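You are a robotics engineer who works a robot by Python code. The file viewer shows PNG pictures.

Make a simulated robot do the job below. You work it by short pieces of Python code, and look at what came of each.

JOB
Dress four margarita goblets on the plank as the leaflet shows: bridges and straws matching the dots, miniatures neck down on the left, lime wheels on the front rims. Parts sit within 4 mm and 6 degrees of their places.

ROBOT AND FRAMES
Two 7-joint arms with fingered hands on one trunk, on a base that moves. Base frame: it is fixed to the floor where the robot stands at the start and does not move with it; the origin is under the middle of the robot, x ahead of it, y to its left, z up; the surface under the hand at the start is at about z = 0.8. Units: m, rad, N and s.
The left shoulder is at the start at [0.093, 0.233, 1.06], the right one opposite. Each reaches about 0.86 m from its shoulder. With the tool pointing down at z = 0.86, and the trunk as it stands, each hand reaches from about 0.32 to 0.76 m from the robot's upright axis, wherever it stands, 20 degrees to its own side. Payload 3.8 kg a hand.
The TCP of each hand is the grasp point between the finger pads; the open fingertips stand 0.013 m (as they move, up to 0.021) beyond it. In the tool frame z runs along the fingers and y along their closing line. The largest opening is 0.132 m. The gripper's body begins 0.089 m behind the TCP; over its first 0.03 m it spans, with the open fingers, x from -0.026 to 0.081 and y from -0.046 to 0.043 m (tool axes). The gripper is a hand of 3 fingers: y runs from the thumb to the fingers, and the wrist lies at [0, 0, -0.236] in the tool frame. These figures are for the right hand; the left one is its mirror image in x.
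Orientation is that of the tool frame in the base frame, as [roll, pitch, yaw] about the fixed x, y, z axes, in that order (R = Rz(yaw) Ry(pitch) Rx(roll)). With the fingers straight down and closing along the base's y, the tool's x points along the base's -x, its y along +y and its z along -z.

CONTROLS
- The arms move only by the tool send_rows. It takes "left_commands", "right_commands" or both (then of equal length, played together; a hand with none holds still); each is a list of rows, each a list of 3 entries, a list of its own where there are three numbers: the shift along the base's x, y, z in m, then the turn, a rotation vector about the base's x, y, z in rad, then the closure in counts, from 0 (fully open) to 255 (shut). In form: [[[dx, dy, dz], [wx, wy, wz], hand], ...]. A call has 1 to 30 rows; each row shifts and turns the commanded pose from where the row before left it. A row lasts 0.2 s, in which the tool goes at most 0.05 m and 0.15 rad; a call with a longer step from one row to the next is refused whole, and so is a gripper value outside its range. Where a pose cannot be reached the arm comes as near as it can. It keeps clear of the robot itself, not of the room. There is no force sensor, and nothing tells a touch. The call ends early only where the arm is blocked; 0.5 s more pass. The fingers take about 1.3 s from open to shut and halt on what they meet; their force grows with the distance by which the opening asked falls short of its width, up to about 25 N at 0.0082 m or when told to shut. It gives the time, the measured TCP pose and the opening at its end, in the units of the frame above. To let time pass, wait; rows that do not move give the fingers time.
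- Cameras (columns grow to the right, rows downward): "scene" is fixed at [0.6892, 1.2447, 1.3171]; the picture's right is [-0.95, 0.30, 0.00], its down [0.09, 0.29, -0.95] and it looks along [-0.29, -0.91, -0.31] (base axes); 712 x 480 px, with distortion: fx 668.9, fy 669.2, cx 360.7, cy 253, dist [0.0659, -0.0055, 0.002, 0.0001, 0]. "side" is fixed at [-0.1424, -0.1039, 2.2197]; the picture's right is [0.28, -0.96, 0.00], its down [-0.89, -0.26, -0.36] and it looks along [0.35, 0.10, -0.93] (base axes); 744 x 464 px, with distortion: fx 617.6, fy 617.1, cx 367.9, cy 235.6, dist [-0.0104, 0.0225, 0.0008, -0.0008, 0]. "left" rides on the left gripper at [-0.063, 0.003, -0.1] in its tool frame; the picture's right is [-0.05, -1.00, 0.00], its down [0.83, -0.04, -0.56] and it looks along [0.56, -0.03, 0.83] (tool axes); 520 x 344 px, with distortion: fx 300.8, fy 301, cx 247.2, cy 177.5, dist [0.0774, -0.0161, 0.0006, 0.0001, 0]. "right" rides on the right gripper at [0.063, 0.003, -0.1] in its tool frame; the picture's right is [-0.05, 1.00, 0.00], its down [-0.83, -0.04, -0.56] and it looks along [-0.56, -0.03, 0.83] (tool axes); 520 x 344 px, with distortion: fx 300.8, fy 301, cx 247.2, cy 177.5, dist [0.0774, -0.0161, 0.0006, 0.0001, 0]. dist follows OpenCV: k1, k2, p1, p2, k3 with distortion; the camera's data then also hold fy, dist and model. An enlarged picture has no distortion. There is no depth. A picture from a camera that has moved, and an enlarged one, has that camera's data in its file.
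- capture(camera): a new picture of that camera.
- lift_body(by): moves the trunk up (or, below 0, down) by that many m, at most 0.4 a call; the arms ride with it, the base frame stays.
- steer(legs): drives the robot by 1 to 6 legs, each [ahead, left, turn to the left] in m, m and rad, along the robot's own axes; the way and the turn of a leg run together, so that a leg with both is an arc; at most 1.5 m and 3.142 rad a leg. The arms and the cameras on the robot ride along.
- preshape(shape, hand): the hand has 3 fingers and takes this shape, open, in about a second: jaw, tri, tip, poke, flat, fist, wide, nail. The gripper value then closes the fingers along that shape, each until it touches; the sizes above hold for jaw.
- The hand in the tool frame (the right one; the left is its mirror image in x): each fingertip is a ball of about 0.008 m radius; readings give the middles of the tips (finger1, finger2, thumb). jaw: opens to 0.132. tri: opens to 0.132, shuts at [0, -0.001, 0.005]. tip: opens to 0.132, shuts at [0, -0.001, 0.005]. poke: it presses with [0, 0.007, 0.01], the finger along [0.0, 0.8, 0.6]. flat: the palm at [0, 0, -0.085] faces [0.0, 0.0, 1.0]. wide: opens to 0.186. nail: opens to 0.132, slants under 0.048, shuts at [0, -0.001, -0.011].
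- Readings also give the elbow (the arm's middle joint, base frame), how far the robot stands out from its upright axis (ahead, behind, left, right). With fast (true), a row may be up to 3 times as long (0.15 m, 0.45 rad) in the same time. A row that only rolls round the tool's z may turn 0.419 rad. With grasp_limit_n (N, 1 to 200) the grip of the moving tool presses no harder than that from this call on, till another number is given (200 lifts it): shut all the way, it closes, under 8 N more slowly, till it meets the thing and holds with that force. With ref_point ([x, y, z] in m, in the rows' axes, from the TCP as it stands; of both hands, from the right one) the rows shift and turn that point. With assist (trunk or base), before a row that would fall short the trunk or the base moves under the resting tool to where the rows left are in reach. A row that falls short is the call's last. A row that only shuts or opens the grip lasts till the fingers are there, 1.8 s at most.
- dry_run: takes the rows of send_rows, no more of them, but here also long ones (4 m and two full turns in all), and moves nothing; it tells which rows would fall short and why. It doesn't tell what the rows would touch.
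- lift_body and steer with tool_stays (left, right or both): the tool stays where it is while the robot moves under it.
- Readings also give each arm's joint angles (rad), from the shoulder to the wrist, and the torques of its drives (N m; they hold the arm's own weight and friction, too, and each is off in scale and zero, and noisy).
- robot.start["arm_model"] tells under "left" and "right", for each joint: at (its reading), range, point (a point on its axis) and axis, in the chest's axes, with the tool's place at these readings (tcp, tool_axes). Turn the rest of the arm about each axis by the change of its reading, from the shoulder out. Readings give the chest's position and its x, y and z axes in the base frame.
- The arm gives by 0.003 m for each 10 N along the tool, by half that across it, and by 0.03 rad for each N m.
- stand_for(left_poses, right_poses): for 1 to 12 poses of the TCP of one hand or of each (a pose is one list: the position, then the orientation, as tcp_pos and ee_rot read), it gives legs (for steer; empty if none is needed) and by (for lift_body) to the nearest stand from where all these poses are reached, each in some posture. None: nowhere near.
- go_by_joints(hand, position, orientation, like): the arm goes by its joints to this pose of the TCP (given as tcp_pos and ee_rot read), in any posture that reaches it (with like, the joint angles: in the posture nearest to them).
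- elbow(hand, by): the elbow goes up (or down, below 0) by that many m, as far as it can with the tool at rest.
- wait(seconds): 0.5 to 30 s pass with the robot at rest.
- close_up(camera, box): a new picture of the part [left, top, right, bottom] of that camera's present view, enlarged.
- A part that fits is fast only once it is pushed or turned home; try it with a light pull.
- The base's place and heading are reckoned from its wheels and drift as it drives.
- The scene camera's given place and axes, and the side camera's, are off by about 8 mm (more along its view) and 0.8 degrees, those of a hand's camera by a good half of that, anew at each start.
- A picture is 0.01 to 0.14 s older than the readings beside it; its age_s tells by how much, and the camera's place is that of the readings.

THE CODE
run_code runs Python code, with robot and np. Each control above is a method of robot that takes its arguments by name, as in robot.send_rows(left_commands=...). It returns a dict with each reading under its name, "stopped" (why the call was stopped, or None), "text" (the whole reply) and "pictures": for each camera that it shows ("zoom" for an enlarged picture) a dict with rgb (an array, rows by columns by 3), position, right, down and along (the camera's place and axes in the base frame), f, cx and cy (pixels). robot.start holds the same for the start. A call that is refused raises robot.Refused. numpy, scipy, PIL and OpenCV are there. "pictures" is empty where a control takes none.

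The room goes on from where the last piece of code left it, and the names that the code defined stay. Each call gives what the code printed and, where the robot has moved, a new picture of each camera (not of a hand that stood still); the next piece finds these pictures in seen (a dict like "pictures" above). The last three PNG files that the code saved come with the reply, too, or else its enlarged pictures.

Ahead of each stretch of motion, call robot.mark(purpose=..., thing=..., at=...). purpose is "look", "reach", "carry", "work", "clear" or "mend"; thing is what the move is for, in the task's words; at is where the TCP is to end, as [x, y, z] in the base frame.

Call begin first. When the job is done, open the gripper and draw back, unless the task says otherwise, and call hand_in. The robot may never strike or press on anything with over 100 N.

Request:
begin()

```text
The code runs in /workdir/runs/start0.
time_s: 0.0
left_tcp_pos: [0.4281, 0.0987, 1.0759]
left_ee_rot: [-3.141, 0.0, 3.142]
left_opening: 0.1319
left_shape: jaw
left_fingertips: [[-0.0118, 0.0743, 0.0045], [0.0113, 0.0734, 0.0054], [0.0007, -0.0758, 0.0039]]
left_joint angles: [2.288, 0.995, -0.939, 1.766, -1.119, 2.011, -0.12]
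left_joint torques: [16.98, 2.59, 4.79, -0.97, 0.12, -0.03, -0.03]
left_elbow: [0.3684, 0.3618, 1.1751]
right_tcp_pos: [0.3058, -0.2111, 1.1297]
right_ee_rot: [-3.141, -0.001, -3.141]
right_opening: 0.1322
right_shape: jaw
right_fingertips: [[0.0126, 0.074, 0.0044], [-0.0115, 0.0736, 0.0049], [-0.0003, -0.0756, 0.0042]]
right_joint angles: [0.682, 2.56, 0.518, 1.93, -0.44, 1.674, 2.386]
right_joint torques: [3.86, 4.68, 2.17, -4.85, 0.05, -0.01, 0.02]
right_elbow: [0.0945, -0.4169, 1.3103]
trunk travel left (down, up): [-0.35, 0.132]
robot x, y, heading: [0.0027, 0.0018, 0.001]
stands out: [0.515, 0.28, 0.428, 0.493]
chest position: [0.0466, -0.0008, 1.0494]
chest axes: [[0.874, 0.0, -0.4859], [0.0, 1.0, 0.0], [0.4859, 0.0, 0.874]]
at 0 s; pictures: scene, right, left, side
```

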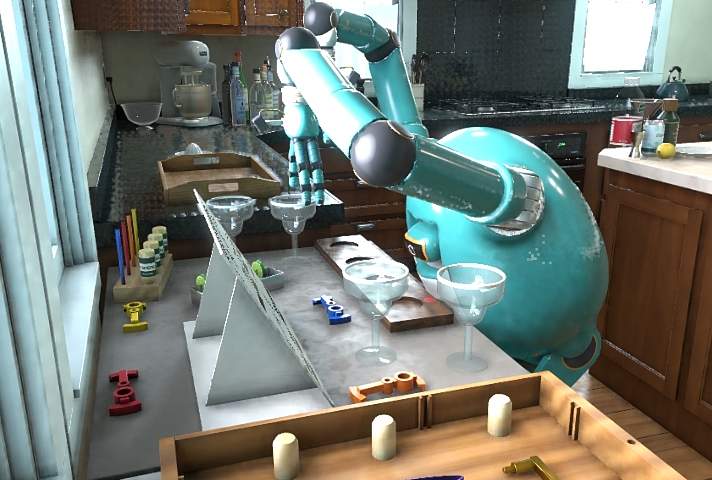

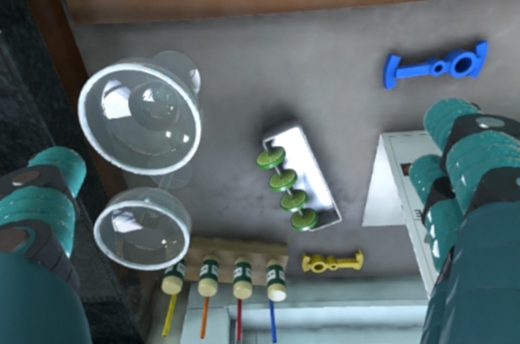

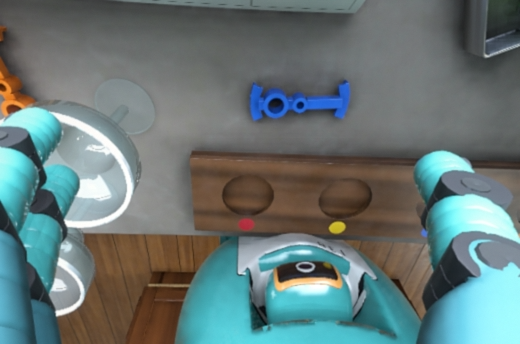

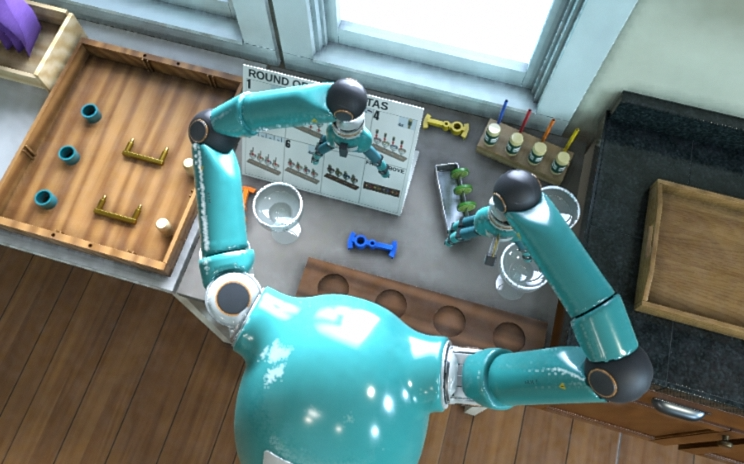

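```python
from PIL import Image
import json
def save(p,name):
    Image.fromarray(np.asarray(p['rgb']).astype(np.uint8)).save(name)
print({k:(v if k not in('pictures','text','arm_model') else None) for k,v in robot.start.items()})
print(robot.start['arm_model'])
print({k:{kk:vv for kk,vv in v.items() if kk!='rgb'} for k,v in robot.start['pictures'].items()})
z=robot.close_up(camera='side',box=[230,55,440,225]); print(z['text']); print(z['pictures']['zoom']['rgb'].shape)
save(z['pictures']['zoom'],'a.png')
z=robot.close_up(camera='side',box=[410,90,600,260]);save(z['pictures']['zoom'],'b.png')
z=robot.close_up(camera='side',box=[290,220,560,370]);save(z['pictures']['zoom'],'c.png')
```

```text
{'stopped': None, 'text': None, 'time_s': 0.0, 'left_tcp_pos': [0.4281, 0.0987, 1.0759], 'left_ee_rot': [-3.141, 0.0, 3.142], 'left_opening': 0.1319, 'left_shape': 'jaw', 'left_fingertips': [[-0.0118, 0.0743, 0.0045], [0.0113, 0.0734, 0.0054], [0.0007, -0.0758, 0.0039]], 'left_joint angles': [2.288, 0.995, -0.939, 1.766, -1.119, 2.011, -0.12], 'left_joint torques': [16.98, 2.59, 4.79, -0.97, 0.12, -0.03, -0.03], 'left_elbow': [0.3684, 0.3618, 1.1751], 'right_tcp_pos': [0.3058, -0.2111, 1.1297], 'right_ee_rot': [-3.141, -0.001, -3.141], 'right_opening': 0.1322, 'right_shape': 'jaw', 'right_fingertips': [[0.0126, 0.074, 0.0044], [-0.0115, 0.0736, 0.0049], [-0.0003, -0.0756, 0.0042]], 'right_joint angles': [0.682, 2.56, 0.518, 1.93, -0.44, 1.674, 2.386], 'right_joint torques': [3.86, 4.68, 2.17, -4.85, 0.05, -0.01, 0.02], 'right_elbow': [0.0945, -0.4169, 1.3103], 'trunk travel left (down, up)': [-0.35, 0.132], 'robot x, y, heading': [0.0027, 0.0018, 0.001], 'stands out': [0.515, 0.28, 0.428, 0.493], 'chest position': [0.0466, -0.0008, 1.0494], 'chest axes': [[0.874, 0.0, -0.4859], [0.0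, 1.0, 0.0], [0.4859, 0.0, 0.874]], 'pictures': None, 'arm_model': None}
{'left': {'at': [2.28743, 0.99431, -0.93899, 1.76592, -1.11806, 2.00992, -0.12113], 'range': [[-1.15192, 2.96706], [-0.40143, 2.56563], [-2.56563, 2.56563], [0.03491, 2.51327], [-2.86234, 2.86234], [-2.00713, 2.00713], [-3.00197, 3.00197]], 'point': [[0.02, 0.1739, 0.0], [0.0354, 0.2329, 0.0323], [0.0914, 0.2776, 0.0972], [0.2223, 0.3575, 0.2655], [0.2285, 0.2806, 0.3287], [0.2061, 0.0989, 0.4148], [0.2328, 0.0988, 0.3667]], 'axis': [[0.0, -0.9553, -0.2955], [-0.6568, -0.2228, 0.7204], [-0.5795, -0.462, -0.6713], [0.815, -0.3271, -0.4784], [0.111, 0.8983, -0.4253], [0.868, 0.1208, 0.4817], [-0.4853, 0.0006, 0.8743]], 'slides': [False, False, False, False, False, False, False], 'tcp': [0.3208, 0.0987, 0.2081], 'tool_axes': [[-0.8743, 0.0, -0.4853], [0.0002, 1.0, -0.0005], [0.4853, -0.0006, -0.8743]]}, 'right': {'at': [0.68295, 2.56005, 0.51784, 1.93086, -0.43982, 1.6736, 2.38534], 'range': [[-1.15192, 2.96706], [-0.40143, 2.56563], [-2.56563, 2.56563], [0.03491, 2.51327], [-2.86234, 2.86234], [-2.00713, 2.00713], [-3.00197, 3.00197]], 'point': [[0.02, -0.1739, 0.0], [0.0329, -0.2416, 0.0044], [-0.0059, -0.2988, 0.072], [-0.0837, -0.416, 0.251], [-0.0382, -0.3577, 0.3179], [0.0724, -0.2113, 0.4033], [0.0991, -0.2113, 0.3552]], 'axis': [[0.0, -0.9553, 0.2955], [-0.7757, -0.1865, -0.6029], [-0.4013, -0.5915, 0.6993], [-0.8072, 0.5893, 0.0353], [0.5466, 0.7234, 0.4217], [-0.6354, 0.6864, -0.3539], [0.4865, -0.0001, -0.8737]], 'slides': [False, False, False, False, False, False, False], 'tcp': [0.1874, -0.2114, 0.1968], 'tool_axes': [[-0.8737, 0.0002, -0.4865], [0.0003, 1.0, 0.0], [0.4865, -0.0001, -0.8737]]}}
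{'scene': {'position': array([0.6892, 1.2447, 1.3171]), 'right': array([-0.9528,  0.3036,  0.    ]), 'down': array([ 0.0938,  0.2945, -0.951 ]), 'along': array([-0.2887, -0.9061, -0.3091]), 'f': 668.9, 'cx': 360.7, 'cy': 253.0, 'fy': 669.2, 'dist': array([ 0.0659, -0.0055,  0.002 ,  0.0001,  0.    ]), 'model': 'radial', 'age_s': 0.028}, 'right': {'position': array([ 0.2429, -0.2083,  1.2304]), 'right': array([ 5.200e-02,  9.986e-01, -6.000e-04]), 'down': array([ 0.8304, -0.0429,  0.5555]), 'along': array([ 0.5547, -0.0294, -0.8315]), 'f': 300.8, 'cx': 247.2, 'cy': 177.5, 'fy': 301.0, 'dist': array([ 0.0774, -0.0161,  0.0006,  0.0001,  0.    ]), 'model': 'radial', 'age_s': 0.036}, 'left': {'position': array([0.4916, 0.1016, 1.1757]), 'right': array([ 0.0534, -0.9985,  0.0029]), 'down': array([-0.8301, -0.0427,  0.5561]), 'along': array([-0.5552, -0.0321, -0.8311]), 'f': 300.8, 'cx': 247.2, 'cy': 177.5, 'fy': 301.0, 'dist': array([ 0.0774, -0.0161,  0.0006,  0.0001,  0.    ]), 'model': 'radial', 'age_s': 0.037}, 'side': {'position': array([-0.1424, -0.1039,  2.2197]), 'right': array([ 0.2788, -0.9604,  0.    ]), 'down': array([-0.8949, -0.2598, -0.3627]), 'along': array([ 0.3484,  0.1011, -0.9319]), 'f': 617.6, 'cx': 367.9, 'cy': 235.6, 'fy': 617.1, 'dist': array([-0.0104,  0.0225,  0.0008, -0.0008,  0.    ]), 'model': 'radial', 'age_s': 0.047}}
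2.71 times; it has an f, cx and cy of its own
(462, 744, 3)
at 0 s; pictures: a.png, b.png, c.png
```

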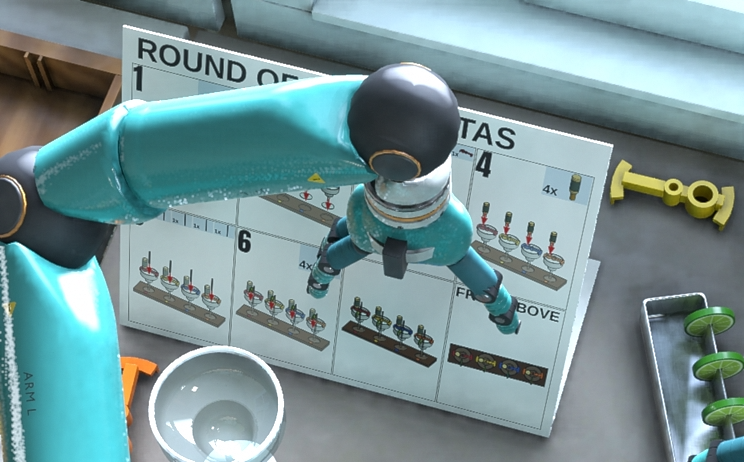

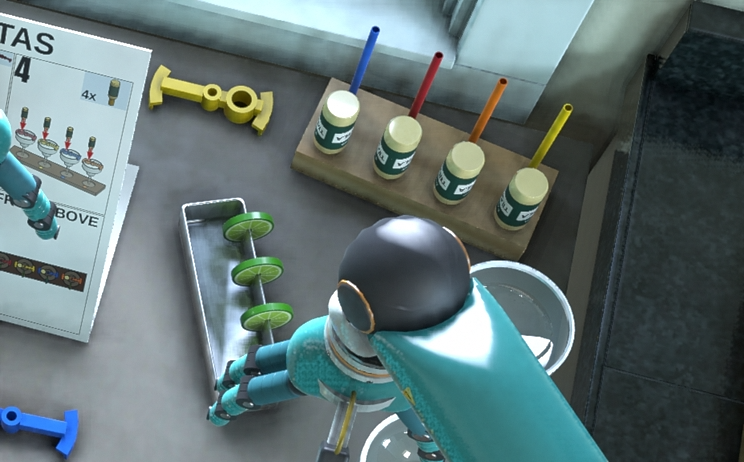

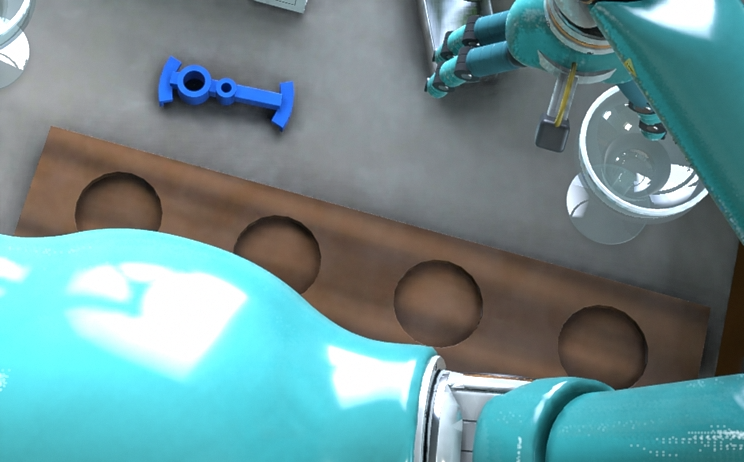

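```python
def zoom(cam,box,name=None):
    z=robot.close_up(camera=cam,box=[int(round(b)) for b in box])
    p=z['pictures']['zoom']
    if name: save(p,name)
    return p
zoom('side',[345,150,420,205],'a.png')
zoom('side',[290,145,365,200],'b.png')
zoom('side',[245,135,325,190],'c.png')
```

```text
at 0 s; pictures: a.png, b.png, c.png
```

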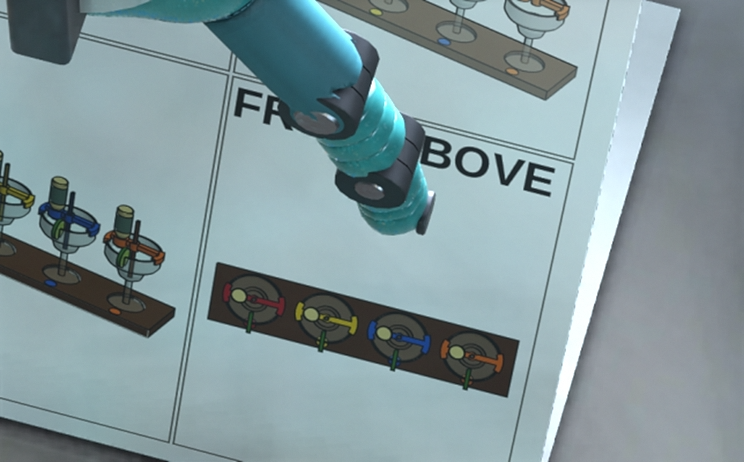

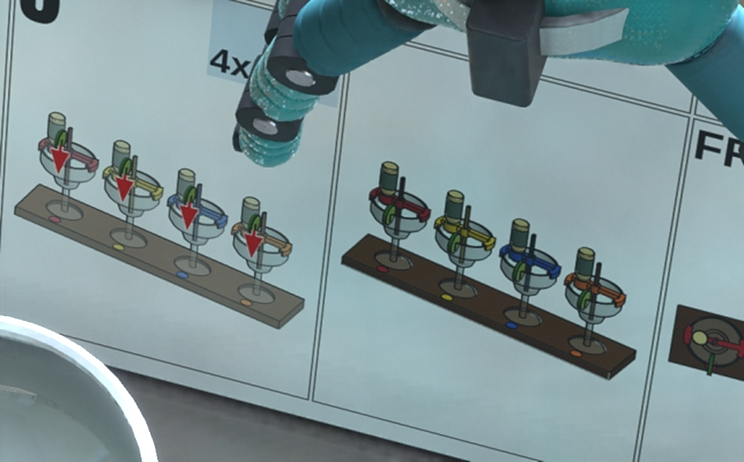

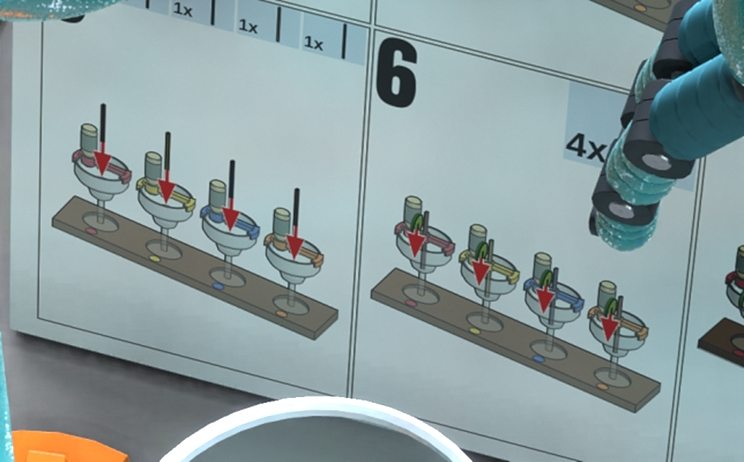

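```python
zoom('scene',[90,190,330,350],'a.png')
zoom('scene',[300,230,530,410],'b.png')
zoom('right',[140,120,380,340],'c.png')
```

```text
at 0 s; pictures: a.png, b.png, c.png
```

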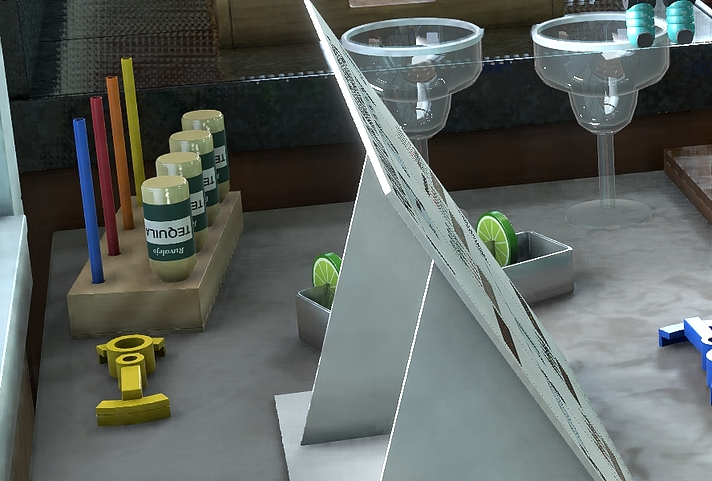

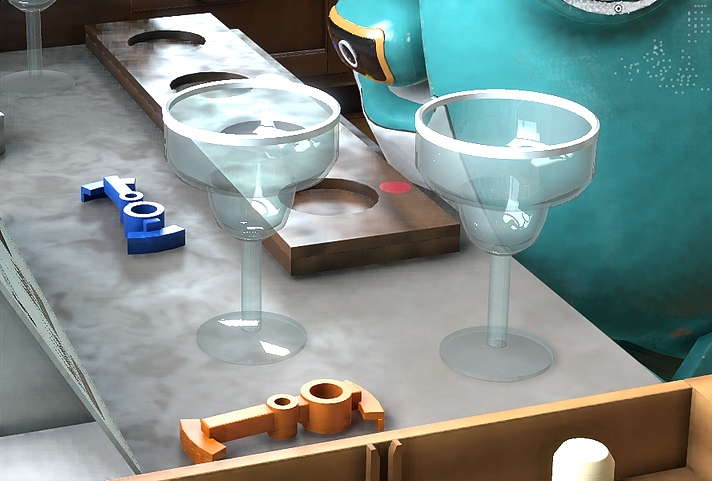

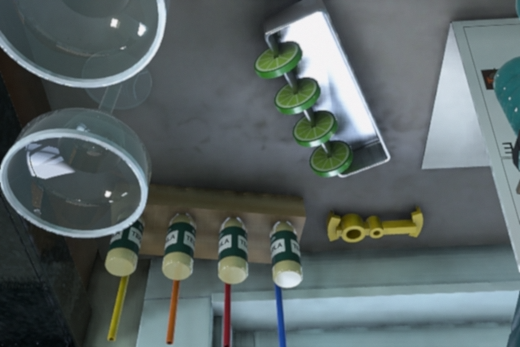

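```python
import cv2
from scipy.spatial.transform import Rotation as Rot
from scipy.optimize import least_squares
np.set_printoptions(precision=4,suppress=True,linewidth=160)
def camR(p): return np.array([p['right'],p['down'],p['along']],float)
def camK(p): return np.array([[p['f'],0,p['cx']],[0,p.get('fy',p['f']),p['cy']],[0,0,1.]])
def camD(p): 
    d=p.get('dist',None)
    return np.zeros(5) if d is None else np.array(d,float)
def proj(p,P):
    P=np.atleast_2d(np.array(P,float)); c=(P-np.array(p['position']))@camR(p).T
    uv,_=cv2.projectPoints(c.reshape(-1,1,3),np.zeros(3),np.zeros(3),camK(p),camD(p))
    return uv.reshape(-1,2)
def ray(p,uv):
    n=cv2.undistortPoints(np.array(uv,float).reshape(-1,1,2),camK(p),camD(p)).reshape(-1,2)
    d=np.c_[n,np.ones(len(n))]@camR(p)
    return d/np.linalg.norm(d,axis=1)[:,None]
def onz(p,uv,z):
    d=ray(p,uv); o=np.array(p['position']); t=(z-o[2])/d[:,2]
    r=o+d*t[:,None]
    return r[0] if len(r)==1 else r
def tri(*obs):
    A=np.zeros((3,3));b=np.zeros(3);L=[]
    for p,uv in obs:
        d=ray(p,uv)[0];o=np.array(p['position']);M=np.eye(3)-np.outer(d,d);A+=M;b+=M@o;L.append((M,o))
    X=np.linalg.solve(A,b)
    return X,[round(float(np.linalg.norm(M@(X-o))),4) for M,o in L]
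S0=robot.start['pictures']
zA=zoom('scene',[335,245,520,380],'a.png')
print({k:v for k,v in zA.items() if k!='rgb'})
zB=zoom('side',[215,170,335,260],'b.png')
zC=zoom('left',[0,60,200,330],'c.png')
```

```text
{'position': array([0.6892, 1.2447, 1.3171]), 'right': array([-0.9528,  0.3036,  0.    ]), 'down': array([ 0.0938,  0.2945, -0.951 ]), 'along': array([-0.2887, -0.9061, -0.3091]), 'f': 2391.9, 'cx': 118.1, 'cy': 28.6, 'age_s': 0.028}
at 0 s; pictures: a.png, b.png, c.png
```

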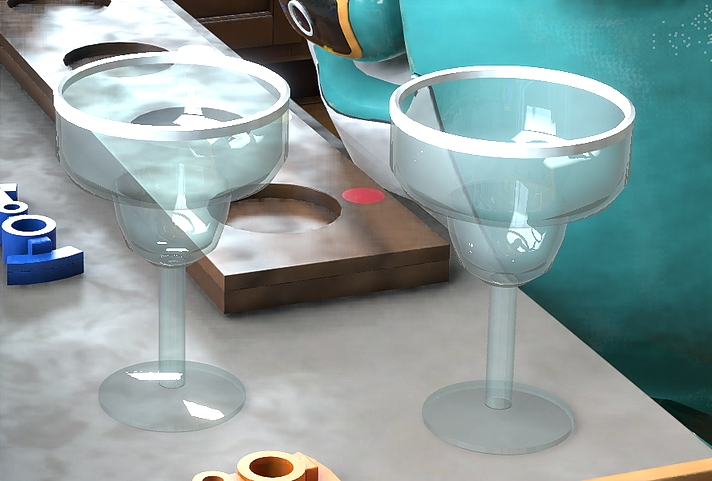

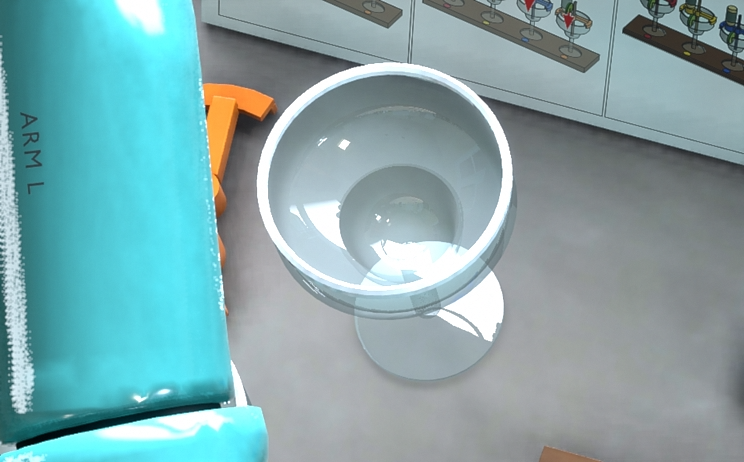

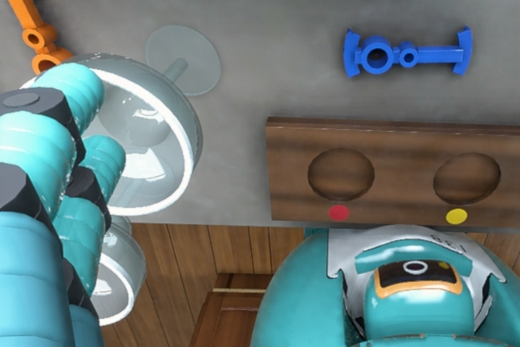

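```python
sc,sd,cl,cr=S0['scene'],S0['side'],S0['left'],S0['right']
print('G2 foot',tri((zA,[172,396]),(zB,[429,310]),(zC,[183,60])))
print('G2 rim',tri((zA,[173,91]),(zB,[385,178])))
print('G1 foot',onz(zA,[498,415],0.803))
print('plank corner far-left top',tri((zA,[225,277]),(zB,[543,447]),(zC,[266,124])))
print('red dot',tri((zA,[363,196]),(zC,[339,213])))
for n,uv in dict(r1=[333,286],r2=[391,302],r3=[449,320],r4=[509,337]).items(): print(n,onz(sd,uv,0.818))
print('blue',tri((sd,[361,241]),(cl,[275,103]),(cr,[462,65])))
print('yellow',tri((sd,[456,127]),(cr,[320,264]),(sc,[135,305])))
print('red',onz(sc,[124,390],0.81))
print('orange',onz(sc,[403,377],0.815),onz(sc,[356,394],0.81))
print('G3',tri((cr,[140,117]),(sc,[294,199])),tri((cr,[140,117]),(sd,[527,266])))
print('G4',tri((cr,[142,233]),(sc,[231,202])))
print('leaflet',tri((sd,[244,65]),(sc,[219,254])),tri((sd,[424,107]),(sc,[194,190])))
print('straw',tri((sd,[506,100]),(sc,[117,230])),tri((sd,[578,130]),(sc,[133,210])))
print('mini',tri((sd,[494,129]),(sc,[146,252])),tri((sd,[563,158]),(sc,[159,228])))
print('lime',tri((sd,[458,173]),(cr,[305,218])),tri((sd,[466,206]),(cr,[283,180])))
zoom('scene',[95,355,165,425],'a.png');zoom('scene',[340,355,435,415],'b.png');zoom('scene',[300,285,365,335],'c.png')
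```

```text
G2 foot (array([0.3442, 0.2514, 0.7913]), [0.0035, 0.0039, 0.0054])
G2 rim (array([0.3475, 0.2516, 0.9457]), [0.0015, 0.0015])
G1 foot [0.2172 0.3444 0.803 ]
plank corner far-left top (array([0.2866, 0.1697, 0.8126]), [0.0043, 0.0035, 0.0061])
red dot (array([0.1675, 0.084 , 0.812 ]), [0.0079, 0.0079])
r1 [0.236  0.0917 0.818 ]
r2 [ 0.2366 -0.0502  0.818 ]
r3 [ 0.2326 -0.1905  0.818 ]
r4 [ 0.2323 -0.3319  0.818 ]
blue (array([0.3623, 0.0603, 0.8169]), [0.0015, 0.0013, 0.0025])
yellow (array([ 0.744 , -0.0856,  0.8056]), [0.0035, 0.0036, 0.006])
red [0.7536 0.2809 0.81  ]
orange [0.3458 0.3822 0.815 ] [0.4277 0.4008 0.81  ]
G3 (array([ 0.3594, -0.3248,  0.9368]), [0.0007, 0.0007]) (array([ 0.3518, -0.3146,  0.9631]), [0.0033, 0.0033])
G4 (array([ 0.5118, -0.3584,  0.9371]), [0.0056, 0.0056])
leaflet (array([0.6153, 0.4104, 1.0508]), [0.0014, 0.0014]) (array([ 0.6182, -0.0101,  1.0471]), [0.0059, 0.0059])
straw (array([ 0.7671, -0.1887,  0.9345]), [0.006, 0.006]) (array([ 0.7365, -0.3722,  0.9298]), [0.0054, 0.0054])
mini (array([ 0.7141, -0.1805,  0.8829]), [0.0044, 0.0044]) (array([ 0.6817, -0.3594,  0.8838]), [0.0035, 0.0035])
lime (array([ 0.6073, -0.124 ,  0.8219]), [0.0002, 0.0002]) (array([ 0.5249, -0.1639,  0.8194]), [0.0002, 0.0002])
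at 0 s; pictures: a.png, b.png, c.png
```

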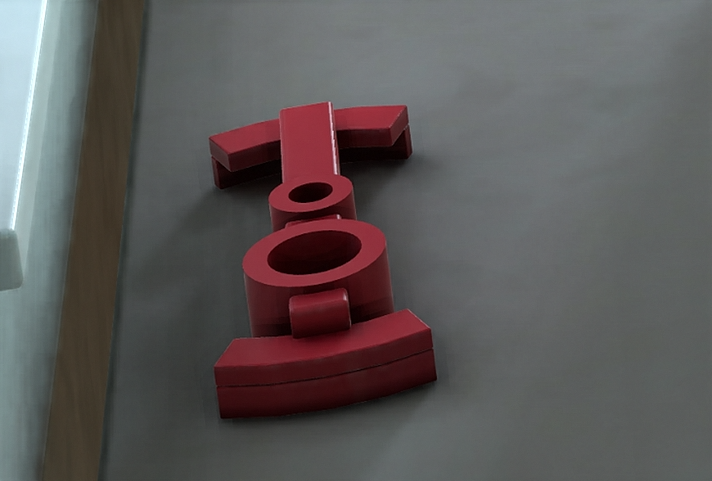

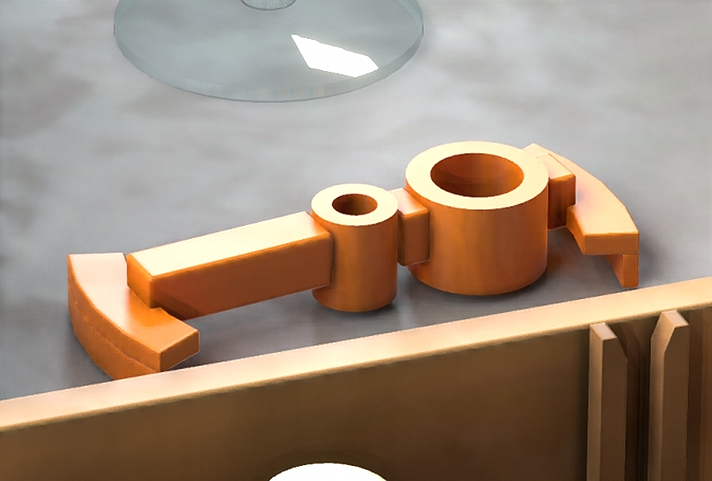

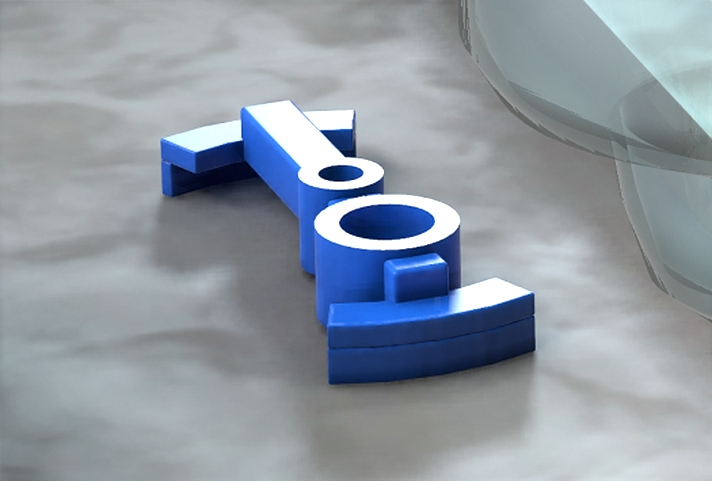

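```python
import time
SZ={'scene':(712,480),'side':(744,464),'left':(520,344),'right':(520,344)}
def zoomat(cam,uv,mag=6,name=None):
    W,H=SZ[cam];w,h=W/mag,H/mag
    l=min(max(uv[0]-w/2,0),W-w);t=min(max(uv[1]-h/2,0),H-h)
    return zoom(cam,[l,t,l+w,t+h],name)
t=time.time()
Z={}
Z['sd_blue']=zoomat('side',[350,262],5,'a.png')
Z['l_blue']=zoomat('left',[300,102],4.5,'b.png')
Z['r_blue']=zoomat('right',[436,66],4.5,'c.png')
print(time.time()-t)
down=[np.pi,0,np.pi]
for nm,kw in dict(red=dict(left_poses=[[0.754,0.26,0.82,np.pi,0,np.pi/2]]),yellow=dict(right_poses=[[0.744,-0.03,0.82,np.pi,0,np.pi/2]]),
   plankL=dict(left_poses=[[0.236,0.09,0.96]+down,[0.236,-0.05,0.96]+down,[0.217,0.344,0.94]+down,[0.345,0.25,0.94]+down]),
   plankR=dict(right_poses=[[0.236,-0.19,0.96]+down,[0.236,-0.33,0.96]+down,[0.36,-0.32,0.94]+down,[0.51,-0.36,0.94]+down])).items():
    try: print(nm,robot.stand_for(**kw))
    except Exception as e: print(nm,e)
```

```text
3.467406988143921
red {'stopped': None, 'text': 'legs: [[0.0, 0.075, 0.0], [0.0, 0.0, -0.524]]\nby: 0.0', 'legs': [[0.0, 0.075, 0.0], [0.0, 0.0, -0.524]], 'by': 0.0, 'pictures': {}}
yellow {'stopped': None, 'text': 'legs: [[0.0, 0.0, 1.047]]\nby: 0.1', 'legs': [[0.0, 0.0, 1.047]], 'by': 0.1, 'pictures': {}}
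plankL {'stopped': None, 'text': 'legs: []\nby: -0.1', 'legs': [], 'by': -0.1, 'pictures': {}}
plankR {'stopped': None, 'text': 'legs: []\nby: -0.1', 'legs': [], 'by': -0.1, 'pictures': {}}
at 0 s; pictures: scene, side, a.png, b.png, c.png
```

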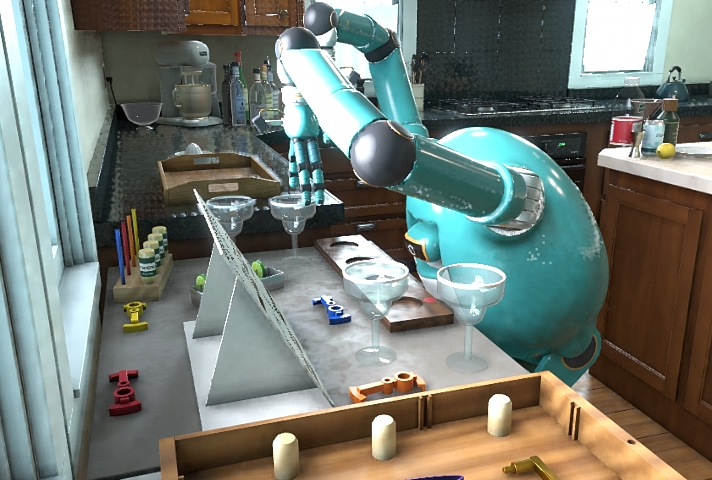

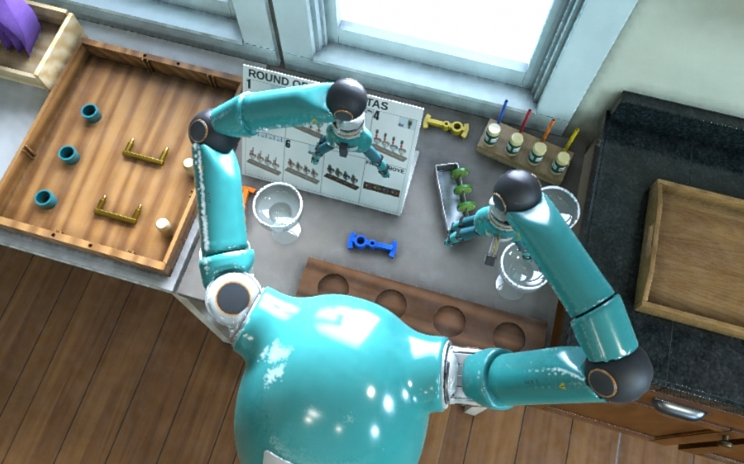

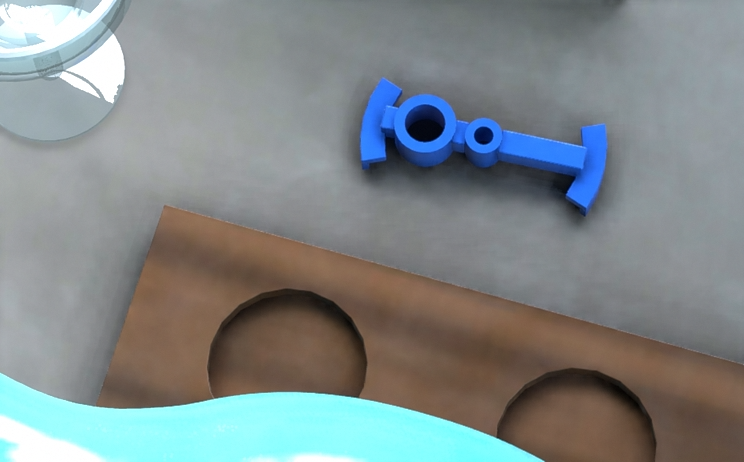

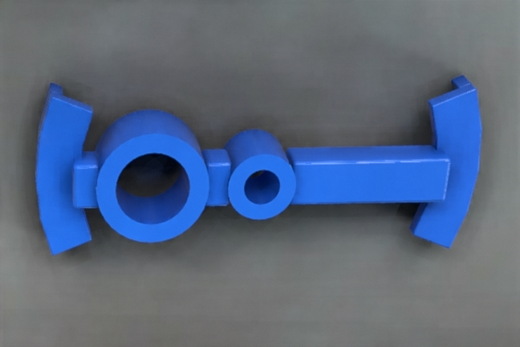

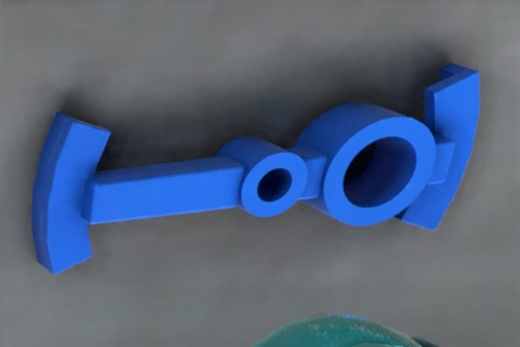

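```python
from PIL import ImageDraw
def crop(p,l,t,w,h):
    q={k:v for k,v in p.items() if k!='rgb'}
    img=np.zeros((h,w,3),np.uint8);H,W=p['rgb'].shape[:2]
    x0,y0,x1,y1=max(l,0),max(t,0),min(l+w,W),min(t+h,H)
    if x1>x0 and y1>y0: img[y0-t:y1-t,x0-l:x1-l]=p['rgb'][y0:y1,x0:x1]
    q['rgb']=img;q['cx']=p['cx']-l;q['cy']=p['cy']-t
    return q
def tile(cam,base,uv,mag=6,T=240):
    p=zoomat(cam,uv,mag)
    d=ray(base,uv)[0]
    c=camR(base)@d
    u=p['f']*c[0]/c[2]+p['cx'];v=p['f']*c[1]/c[2]+p['cy']
    q=crop(p,int(u-T/2),int(v-T/2),T,T);q['cam']=cam
    return q
def montage(tiles,name,cols=4,marks=None,gain=True):
    T=tiles[0]['rgb'].shape[0];rows=(len(tiles)+cols-1)//cols
    im=Image.new('RGB',(cols*T,rows*T))
    for i,q in enumerate(tiles):
        a=q['rgb'].astype(float)
        if gain:
            lo,hi=np.percentile(a,[0.5,99.5]);a=np.clip((a-lo)/(hi-lo+1e-6),0,1)**0.8*255
        ti=Image.fromarray(a.astype(np.uint8));d=ImageDraw.Draw(ti)
        if marks and marks[i] is not None:
            for u,v in np.atleast_2d(marks[i]):
                d.line([u-5,v,u+5,v],fill=(255,0,255));d.line([u,v-5,u,v+5],fill=(255,0,255))
        d.text((3,3),str(i)+' '+q.get('cam',''),fill=(255,255,0));d.rectangle([0,0,T-1,T-1],outline=(255,255,255))
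        im.paste(ti,((i%cols)*T,(i//cols)*T))
    im.save(name)
def mpick(tiles,uv,cols=4):
    T=tiles[0]['rgb'].shape[0];i=int(uv[1]//T)*cols+int(uv[0]//T)
    return tiles[i],np.array([uv[0]%T,uv[1]%T],float)
L=[('scene',(391,321)),('side',(308,259)),('left',(192,152)),('left',(193,230)),
   ('scene',(453,314)),('scene',(315,240)),('side',(547,322)),('scene',(430,299)),
   ('left',(247,226)),('scene',(135,306)),('side',(453,127)),('right',(323,265))]
M1=[tile(c,S0[c],uv) for c,uv in L];montage(M1,'a.png')
L=[('scene',(118,230)),('side',(506,100)),('right',(274,340)),('scene',(130,214)),
   ('side',(553,119)),('side',(578,130)),('right',(203,337)),('right',(165,334)),
   ('scene',(397,378)),('left',(8,95)),('scene',(336,307)),('right',(335,220))]
M2=[tile(c,S0[c],uv) for c,uv in L];montage(M2,'b.png')
L=[('scene',(219,254)),('side',(244,65)),('scene',(194,190)),('side',(424,107)),
   ('scene',(333,405)),('side',(400,214)),('right',(385,133)),('left',(358,10)),
   ('scene',(184,324)),('side',(419,152)),('right',(362,226)),('side',(438,165))]
M3=[tile(c,S0[c],uv) for c,uv in L];montage(M3,'c.png')
```

```text
at 0 s; pictures: a.png, b.png, c.png
```

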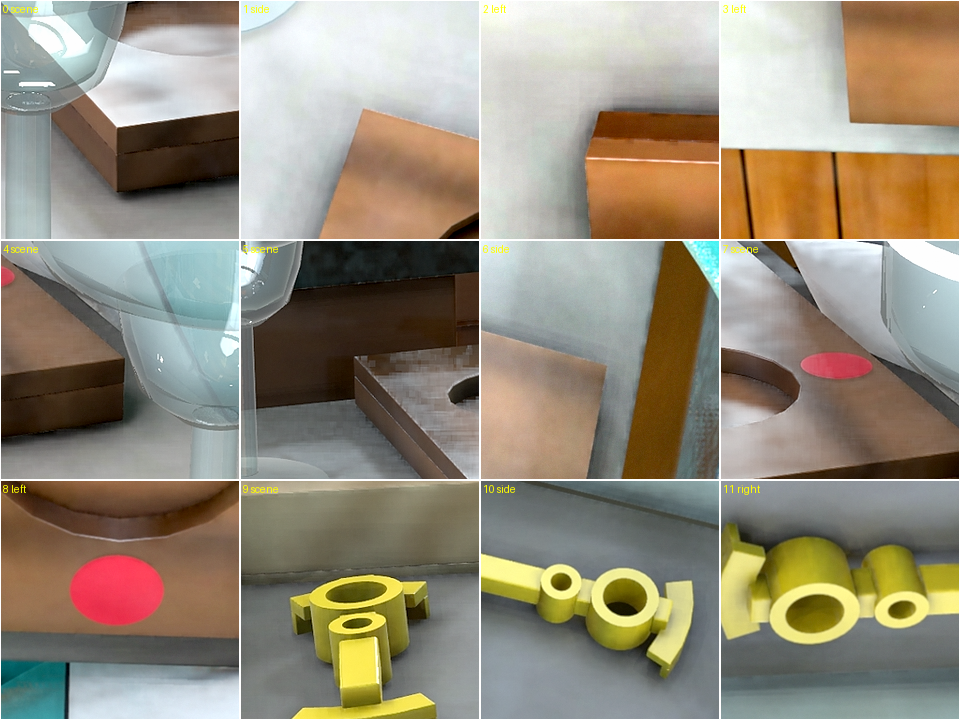

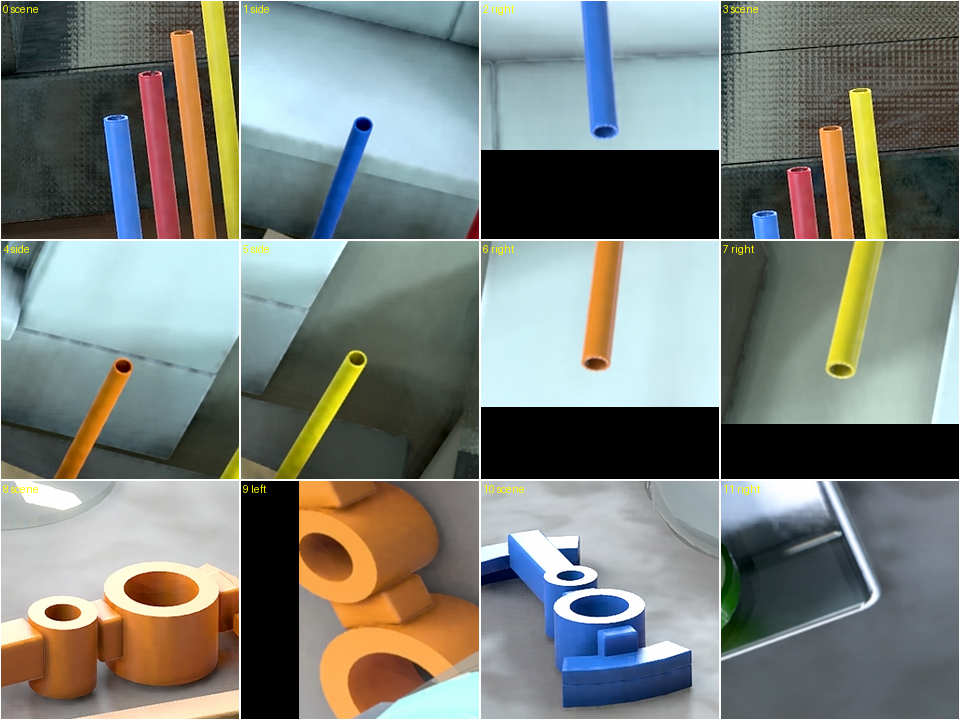

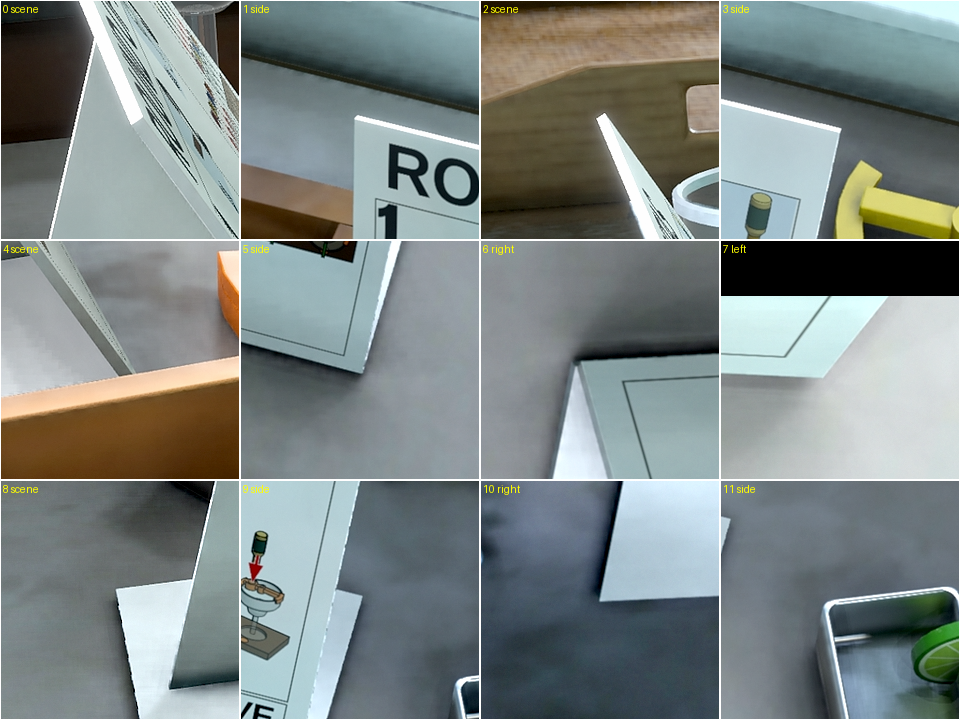

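```python
def pose(r,h):
    return np.array(r[h+'_tcp_pos'],float),Rot.from_euler('xyz',r[h+'_ee_rot']).as_matrix()
def tips(r,h):
    p,R=pose(r,h);return np.array(r[h+'_fingertips'])@R.T+p
r0=robot.start
M4=[];mk=[]
for c,h,i in [('scene','left',0),('side','left',0),('side','left',2),('side','right',0),('left','left',0),('left','left',2),('right','right',0),('right','right',2)]:
    T=tips(r0,h);q=tile(c,S0[c],proj(S0[c],T[i])[0],6 if c in('scene','side') else 2.5);M4.append(q);mk.append(proj(q,T))
montage(M4,'a.png',marks=mk,gain=False)
zF=zoom('scene',[240,70,370,220],'b.png')
zF2=zoom('side',[300,110,400,185],'c.png')
```

```text
at 0 s; pictures: a.png, b.png, c.png
```

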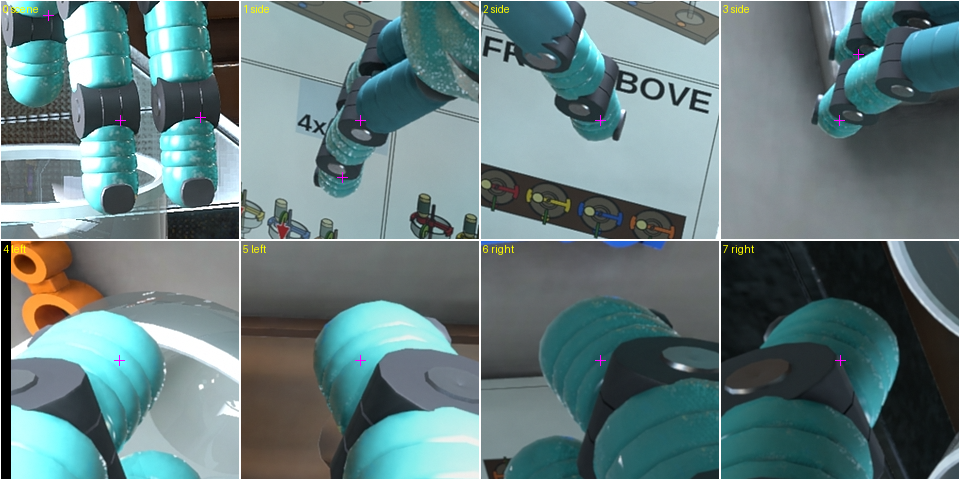

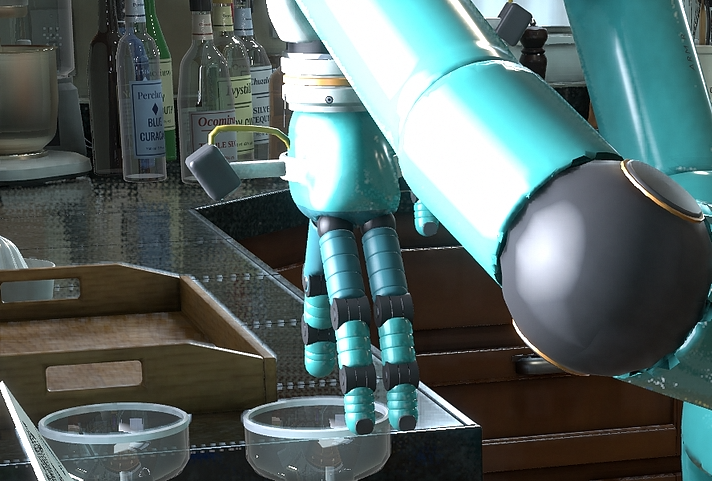

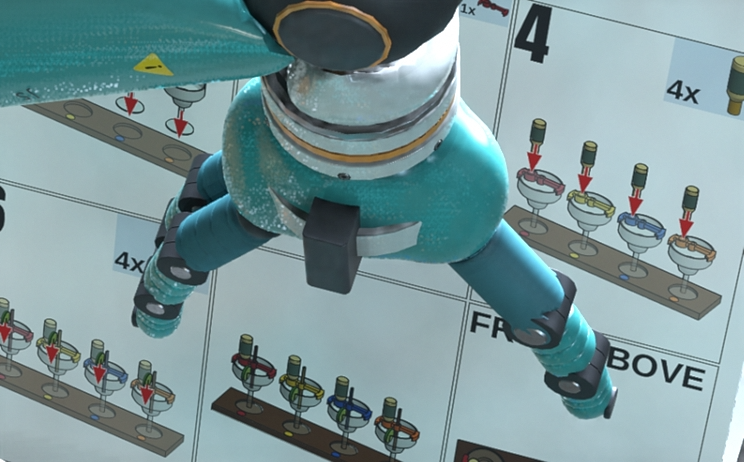

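```python
OBS=[]   # (name, cam, meta, uv, epoch, sigma_px, picid)
FIX=[]   # known points (reported frame): (P, cam, meta, uv, epoch, sigma)
EP=0
def meta(p): return {k:v for k,v in p.items() if k!='rgb'}
def addobs(name,p,uv,cam=None,s=2.0,ep=None):
    OBS.append(dict(n=name,cam=cam or p['cam'],p=meta(p),uv=np.array(uv,float),ep=EP if ep is None else ep,s=s))
def addm(name,tiles,uv,s=2.0,cols=4):
    q,u=mpick(tiles,uv,cols);addobs(name,q,u,s=s)
def addfix(P,tiles,uv,s=4.0,cols=4):
    q,u=mpick(tiles,uv,cols);FIX.append(dict(P=np.array(P),cam=q['cam'],p=meta(q),uv=u,ep=EP,s=s))
for n,uv in [('pFL',(117,127)),('pFL',(363,109)),('pFL',(587,158)),('pFLb',(118,191)),('pFLb',(599,112)),('pNL',(850,122)),('pNL',(123,359)),('pFR',(354,357)),('pFR',(606,365)),
  ('dotR',(836,366)),('dotR',(117,590)),('yB',(356,593)),('yB',(624,597)),('yB',(814,613)),('yS',(357,623)),('yS',(561,581)),('yS',(901,610))]: addm(n,M1,uv)
for n,uv in [('stB',(116,118)),('stB',(363,124)),('stB',(604,131)),('stO',(182,33)),('stO',(122,367)),('stO',(596,363)),('stY',(861,91)),('stY',(357,358)),('stY',(840,370)),
  ('oS',(62,612)),('oS',(326,557)),('bB',(599,606)),('bS',(570,575))]: addm(n,M2,uv)
for n,uv in [('lfTL',(141,121)),('lfTL',(354,121)),('lfTR',(604,114)),('lfTR',(840,132)),('lfBR',(363,374)),('lfBR',(579,362)),('lfBR',(823,377)),('lfBase',(117,589)),('lfBase',(362,596)),('lfBase',(600,601))]: addm(n,M3,uv)
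addobs('bB',Z['sd_blue'],(424,123),'side');addobs('bS',Z['sd_blue'],(483,135),'side')
addobs('bB',Z['l_blue'],(153,188),'left');addobs('bS',Z['l_blue'],(262,187),'left')
addobs('bB',Z['r_blue'],(380,171),'right');addobs('bS',Z['r_blue'],(274,185),'right')
TL,TR=tips(r0,'left'),tips(r0,'right')
for P,uv in [(TL[0],(109,183)),(TL[1],(188,178)),(TL[2],(34,83)),(TL[1],(340,177)),(TL[2],(598,118)),(TR[0],(840,117))]: addfix(P,M4,uv,4)
for P,uv in [(TL[0],(112,362)),(TL[2],(366,352)),(TR[0],(593,350)),(TR[2],(847,350))]: addfix(P,M4,uv,7)
CAMS=['scene','side','left','right']
CAL={c:np.zeros(6) for c in CAMS}
EPO={0:np.zeros(3)}   # epoch -> (dx,dy,dyaw) about EPC : world = T(reported)
EPC={0:np.zeros(2)}
LM={}
def epT(ep,e=None):
    e=EPO[ep] if e is None else e
    Rz=Rot.from_rotvec([0,0,e[2]]).as_matrix();c=np.r_[EPC[ep],0]
    return Rz,c+np.array([e[0],e[1],0])-Rz@c
def corr(p,cam=None,ep=None,cal=None,e=None,pn=None):
    cam=cam or p['cam'];cal=CAL[cam] if cal is None else cal;ep=p.get('ep',EP) if ep is None else ep
    R=camR(p);o=np.array(p['position'],float)
    if pn is not None: cal=cal+pn
    o=o+R.T@cal[:3];R=Rot.from_rotvec(cal[3:]).as_matrix().T@R
    if cam in('left','right'):
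        Rz,t=epT(ep,e);o=Rz@o+t;R=R@Rz.T
    q=dict(p);q['position']=o;q['right'],q['down'],q['along']=R;q['cam']=cam
    return q
def pproj(q,P):
    c=camR(q)@(P-q['position'])
    if q.get('dist') is not None: return proj(q,P)[0]
    return np.array([q['f']*c[0]/c[2]+q['cx'],q['f']*c[1]/c[2]+q['cy']])
CONS=[]  # functions of landmark dict -> residual arrays
def pid(o): return (o['cam'],)+tuple(np.round(o['p']['position'],4))
def solve(verbose=True):
    names=sorted({o['n'] for o in OBS})
    names=[n for n in names if len({pid(o) for o in OBS if o['n']==n})>1 or n in LM]
    for n in names:
        if n not in LM: LM[n]=tri(*[(corr(o['p'],o['cam'],o['ep']),o['uv']) for o in OBS if o['n']==n])[0]
    ob=[o for o in OBS if o['n'] in names]
    eps=[e for e in EPO if e!=0]
    pics=sorted({pid(o) for o in ob if o['cam'] in('left','right')})
    x0=np.r_[np.concatenate([CAL[c] for c in CAMS]),np.ravel([EPO[e] for e in eps]),np.zeros(6*len(pics)),np.ravel([LM[n] for n in names])]
    def unpack(x):
        cal={c:x[6*i:6*i+6] for i,c in enumerate(CAMS)};k=24
        E={0:np.zeros(3)}
        for e in eps: E[e]=x[k:k+3];k+=3
        PN={}
        for q in pics: PN[q]=x[k:k+6];k+=6
        return cal,E,PN,{n:x[k+3*i:k+3*i+3] for i,n in enumerate(names)}
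    def res(x,det=False):
        cal,E,PN,X=unpack(x);r=[];cache={}
        for o in ob:
            k=pid(o)+(o['ep'],)
            if k not in cache:
                q=corr(o['p'],o['cam'],o['ep'],cal[o['cam']],E[o['ep']],PN.get(pid(o)));cache[k]=(camR(q),q['position'])
            R,t=cache[k];c=R@(X[o['n']]-t)
            if 'nn' not in o: o['nn']=cv2.undistortPoints(o['uv'].reshape(1,1,2),camK(o['p']),camD(o['p'])).ravel()
            r.append((c[:2]/c[2]-o['nn'])*o['p']['f']/o['s'])
        for o in FIX:
            q=corr(o['p'],o['cam'],o['ep'],cal[o['cam']],E[o['ep']]);Rz,t=epT(o['ep'],E[o['ep']])
            r.append((pproj(q,Rz@o['P']+t)-o['uv'])/o['s'])
        if det: return r
        for c in CAMS:
            s=np.array([.006,.006,.012,.010,.010,.010]) if c in('scene','side') else np.array([.0035,.0035,.006,.006,.006,.006])
            r.append(cal[c]/s)
        for e in eps: r.append(E[e]/np.array([.02,.02,.03]))
        for q in pics: r.append(PN[q]/np.array([.0003]*3+[.001]*3))
        for f in CONS: r.append(np.atleast_1d(f(X)))
        for n in names: r.append((X[n]-LM[n])/1.0)
        return np.concatenate(r)
    s=least_squares(res,x0,x_scale=0.01,loss='soft_l1',f_scale=2.0,max_nfev=30)
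    cal,E,PN,X=unpack(s.x);CAL.update(cal);EPO.update(E);LM.update(X)
    cov=np.linalg.inv(s.jac.T@s.jac);sd_=unpack(np.sqrt(np.diag(cov)))
    r=res(s.x,True)
    print('rms',np.sqrt(np.mean(np.square(r))))
    for o,e in zip(ob+FIX,r):
        if np.linalg.norm(e)>2.5: print('  big',o.get('n','fix'),o['cam'],o['ep'],e*o['s'])
    if verbose:
        for c in CAMS: print(c,CAL[c],sd_[0][c])
        for n in names: print(n,LM[n],sd_[3][n])
    for e in eps: print('ep',e,EPO[e],sd_[1][e])
    return sd_
_=solve()
```

```text
rms 0.2850556382320247
scene [ 0.001  -0.0015 -0.0106  0.0131  0.0022  0.0099] [0.0034 0.0038 0.0047 0.0031 0.0027 0.0036]
side [-0.0034  0.0001 -0.0067 -0.0009  0.0033 -0.0013] [0.0043 0.0041 0.0044 0.0032 0.0032 0.0026]
left [ 0.0002  0.0005  0.0026  0.0004 -0.0034  0.0089] [0.0012 0.0009 0.0009 0.0039 0.0045 0.0035]
right [ 0.0005  0.002  -0.0007  0.0019 -0.0028  0.0042] [0.001  0.0009 0.001  0.0035 0.0032 0.0027]
bB [0.3607 0.0594 0.823 ] [0.001  0.001  0.0013]
bS [0.3626 0.0302 0.8234] [0.001  0.001  0.0013]
dotR [0.1708 0.0869 0.8262] [0.0015 0.0014 0.0017]
lfBR [ 0.4576 -0.0157  0.8065] [0.0011 0.001  0.0017]
lfBase [ 0.6502 -0.0148  0.8045] [0.0014 0.0014 0.0018]
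lfTL [0.6076 0.4071 1.0636] [0.0012 0.0019 0.0013]
lfTR [ 0.608  -0.0146  1.067 ] [0.0012 0.0011 0.0012]
oS [0.3657 0.3705 0.8221] [0.0014 0.0019 0.0014]
pFL [0.2848 0.167  0.8255] [0.0011 0.0012 0.0013]
pFLb [0.2846 0.1676 0.8041] [0.0013 0.0013 0.0015]
pFR [ 0.2858 -0.4133  0.8291] [0.0016 0.0021 0.0025]
pNL [0.1552 0.1672 0.8256] [0.0015 0.0015 0.0016]
stB [ 0.7584 -0.1918  0.9567] [0.0019 0.0014 0.0019]
stO [ 0.7368 -0.3101  0.9574] [0.002  0.0016 0.0021]
stY [ 0.7262 -0.3695  0.9579] [0.0021 0.0018 0.0022]
yB [ 0.739  -0.0929  0.8235] [0.0017 0.0015 0.0021]
yS [ 0.7388 -0.064   0.8238] [0.0017 0.0015 0.002 ]
at 0 s; pictures: none, as the robot has not moved
```

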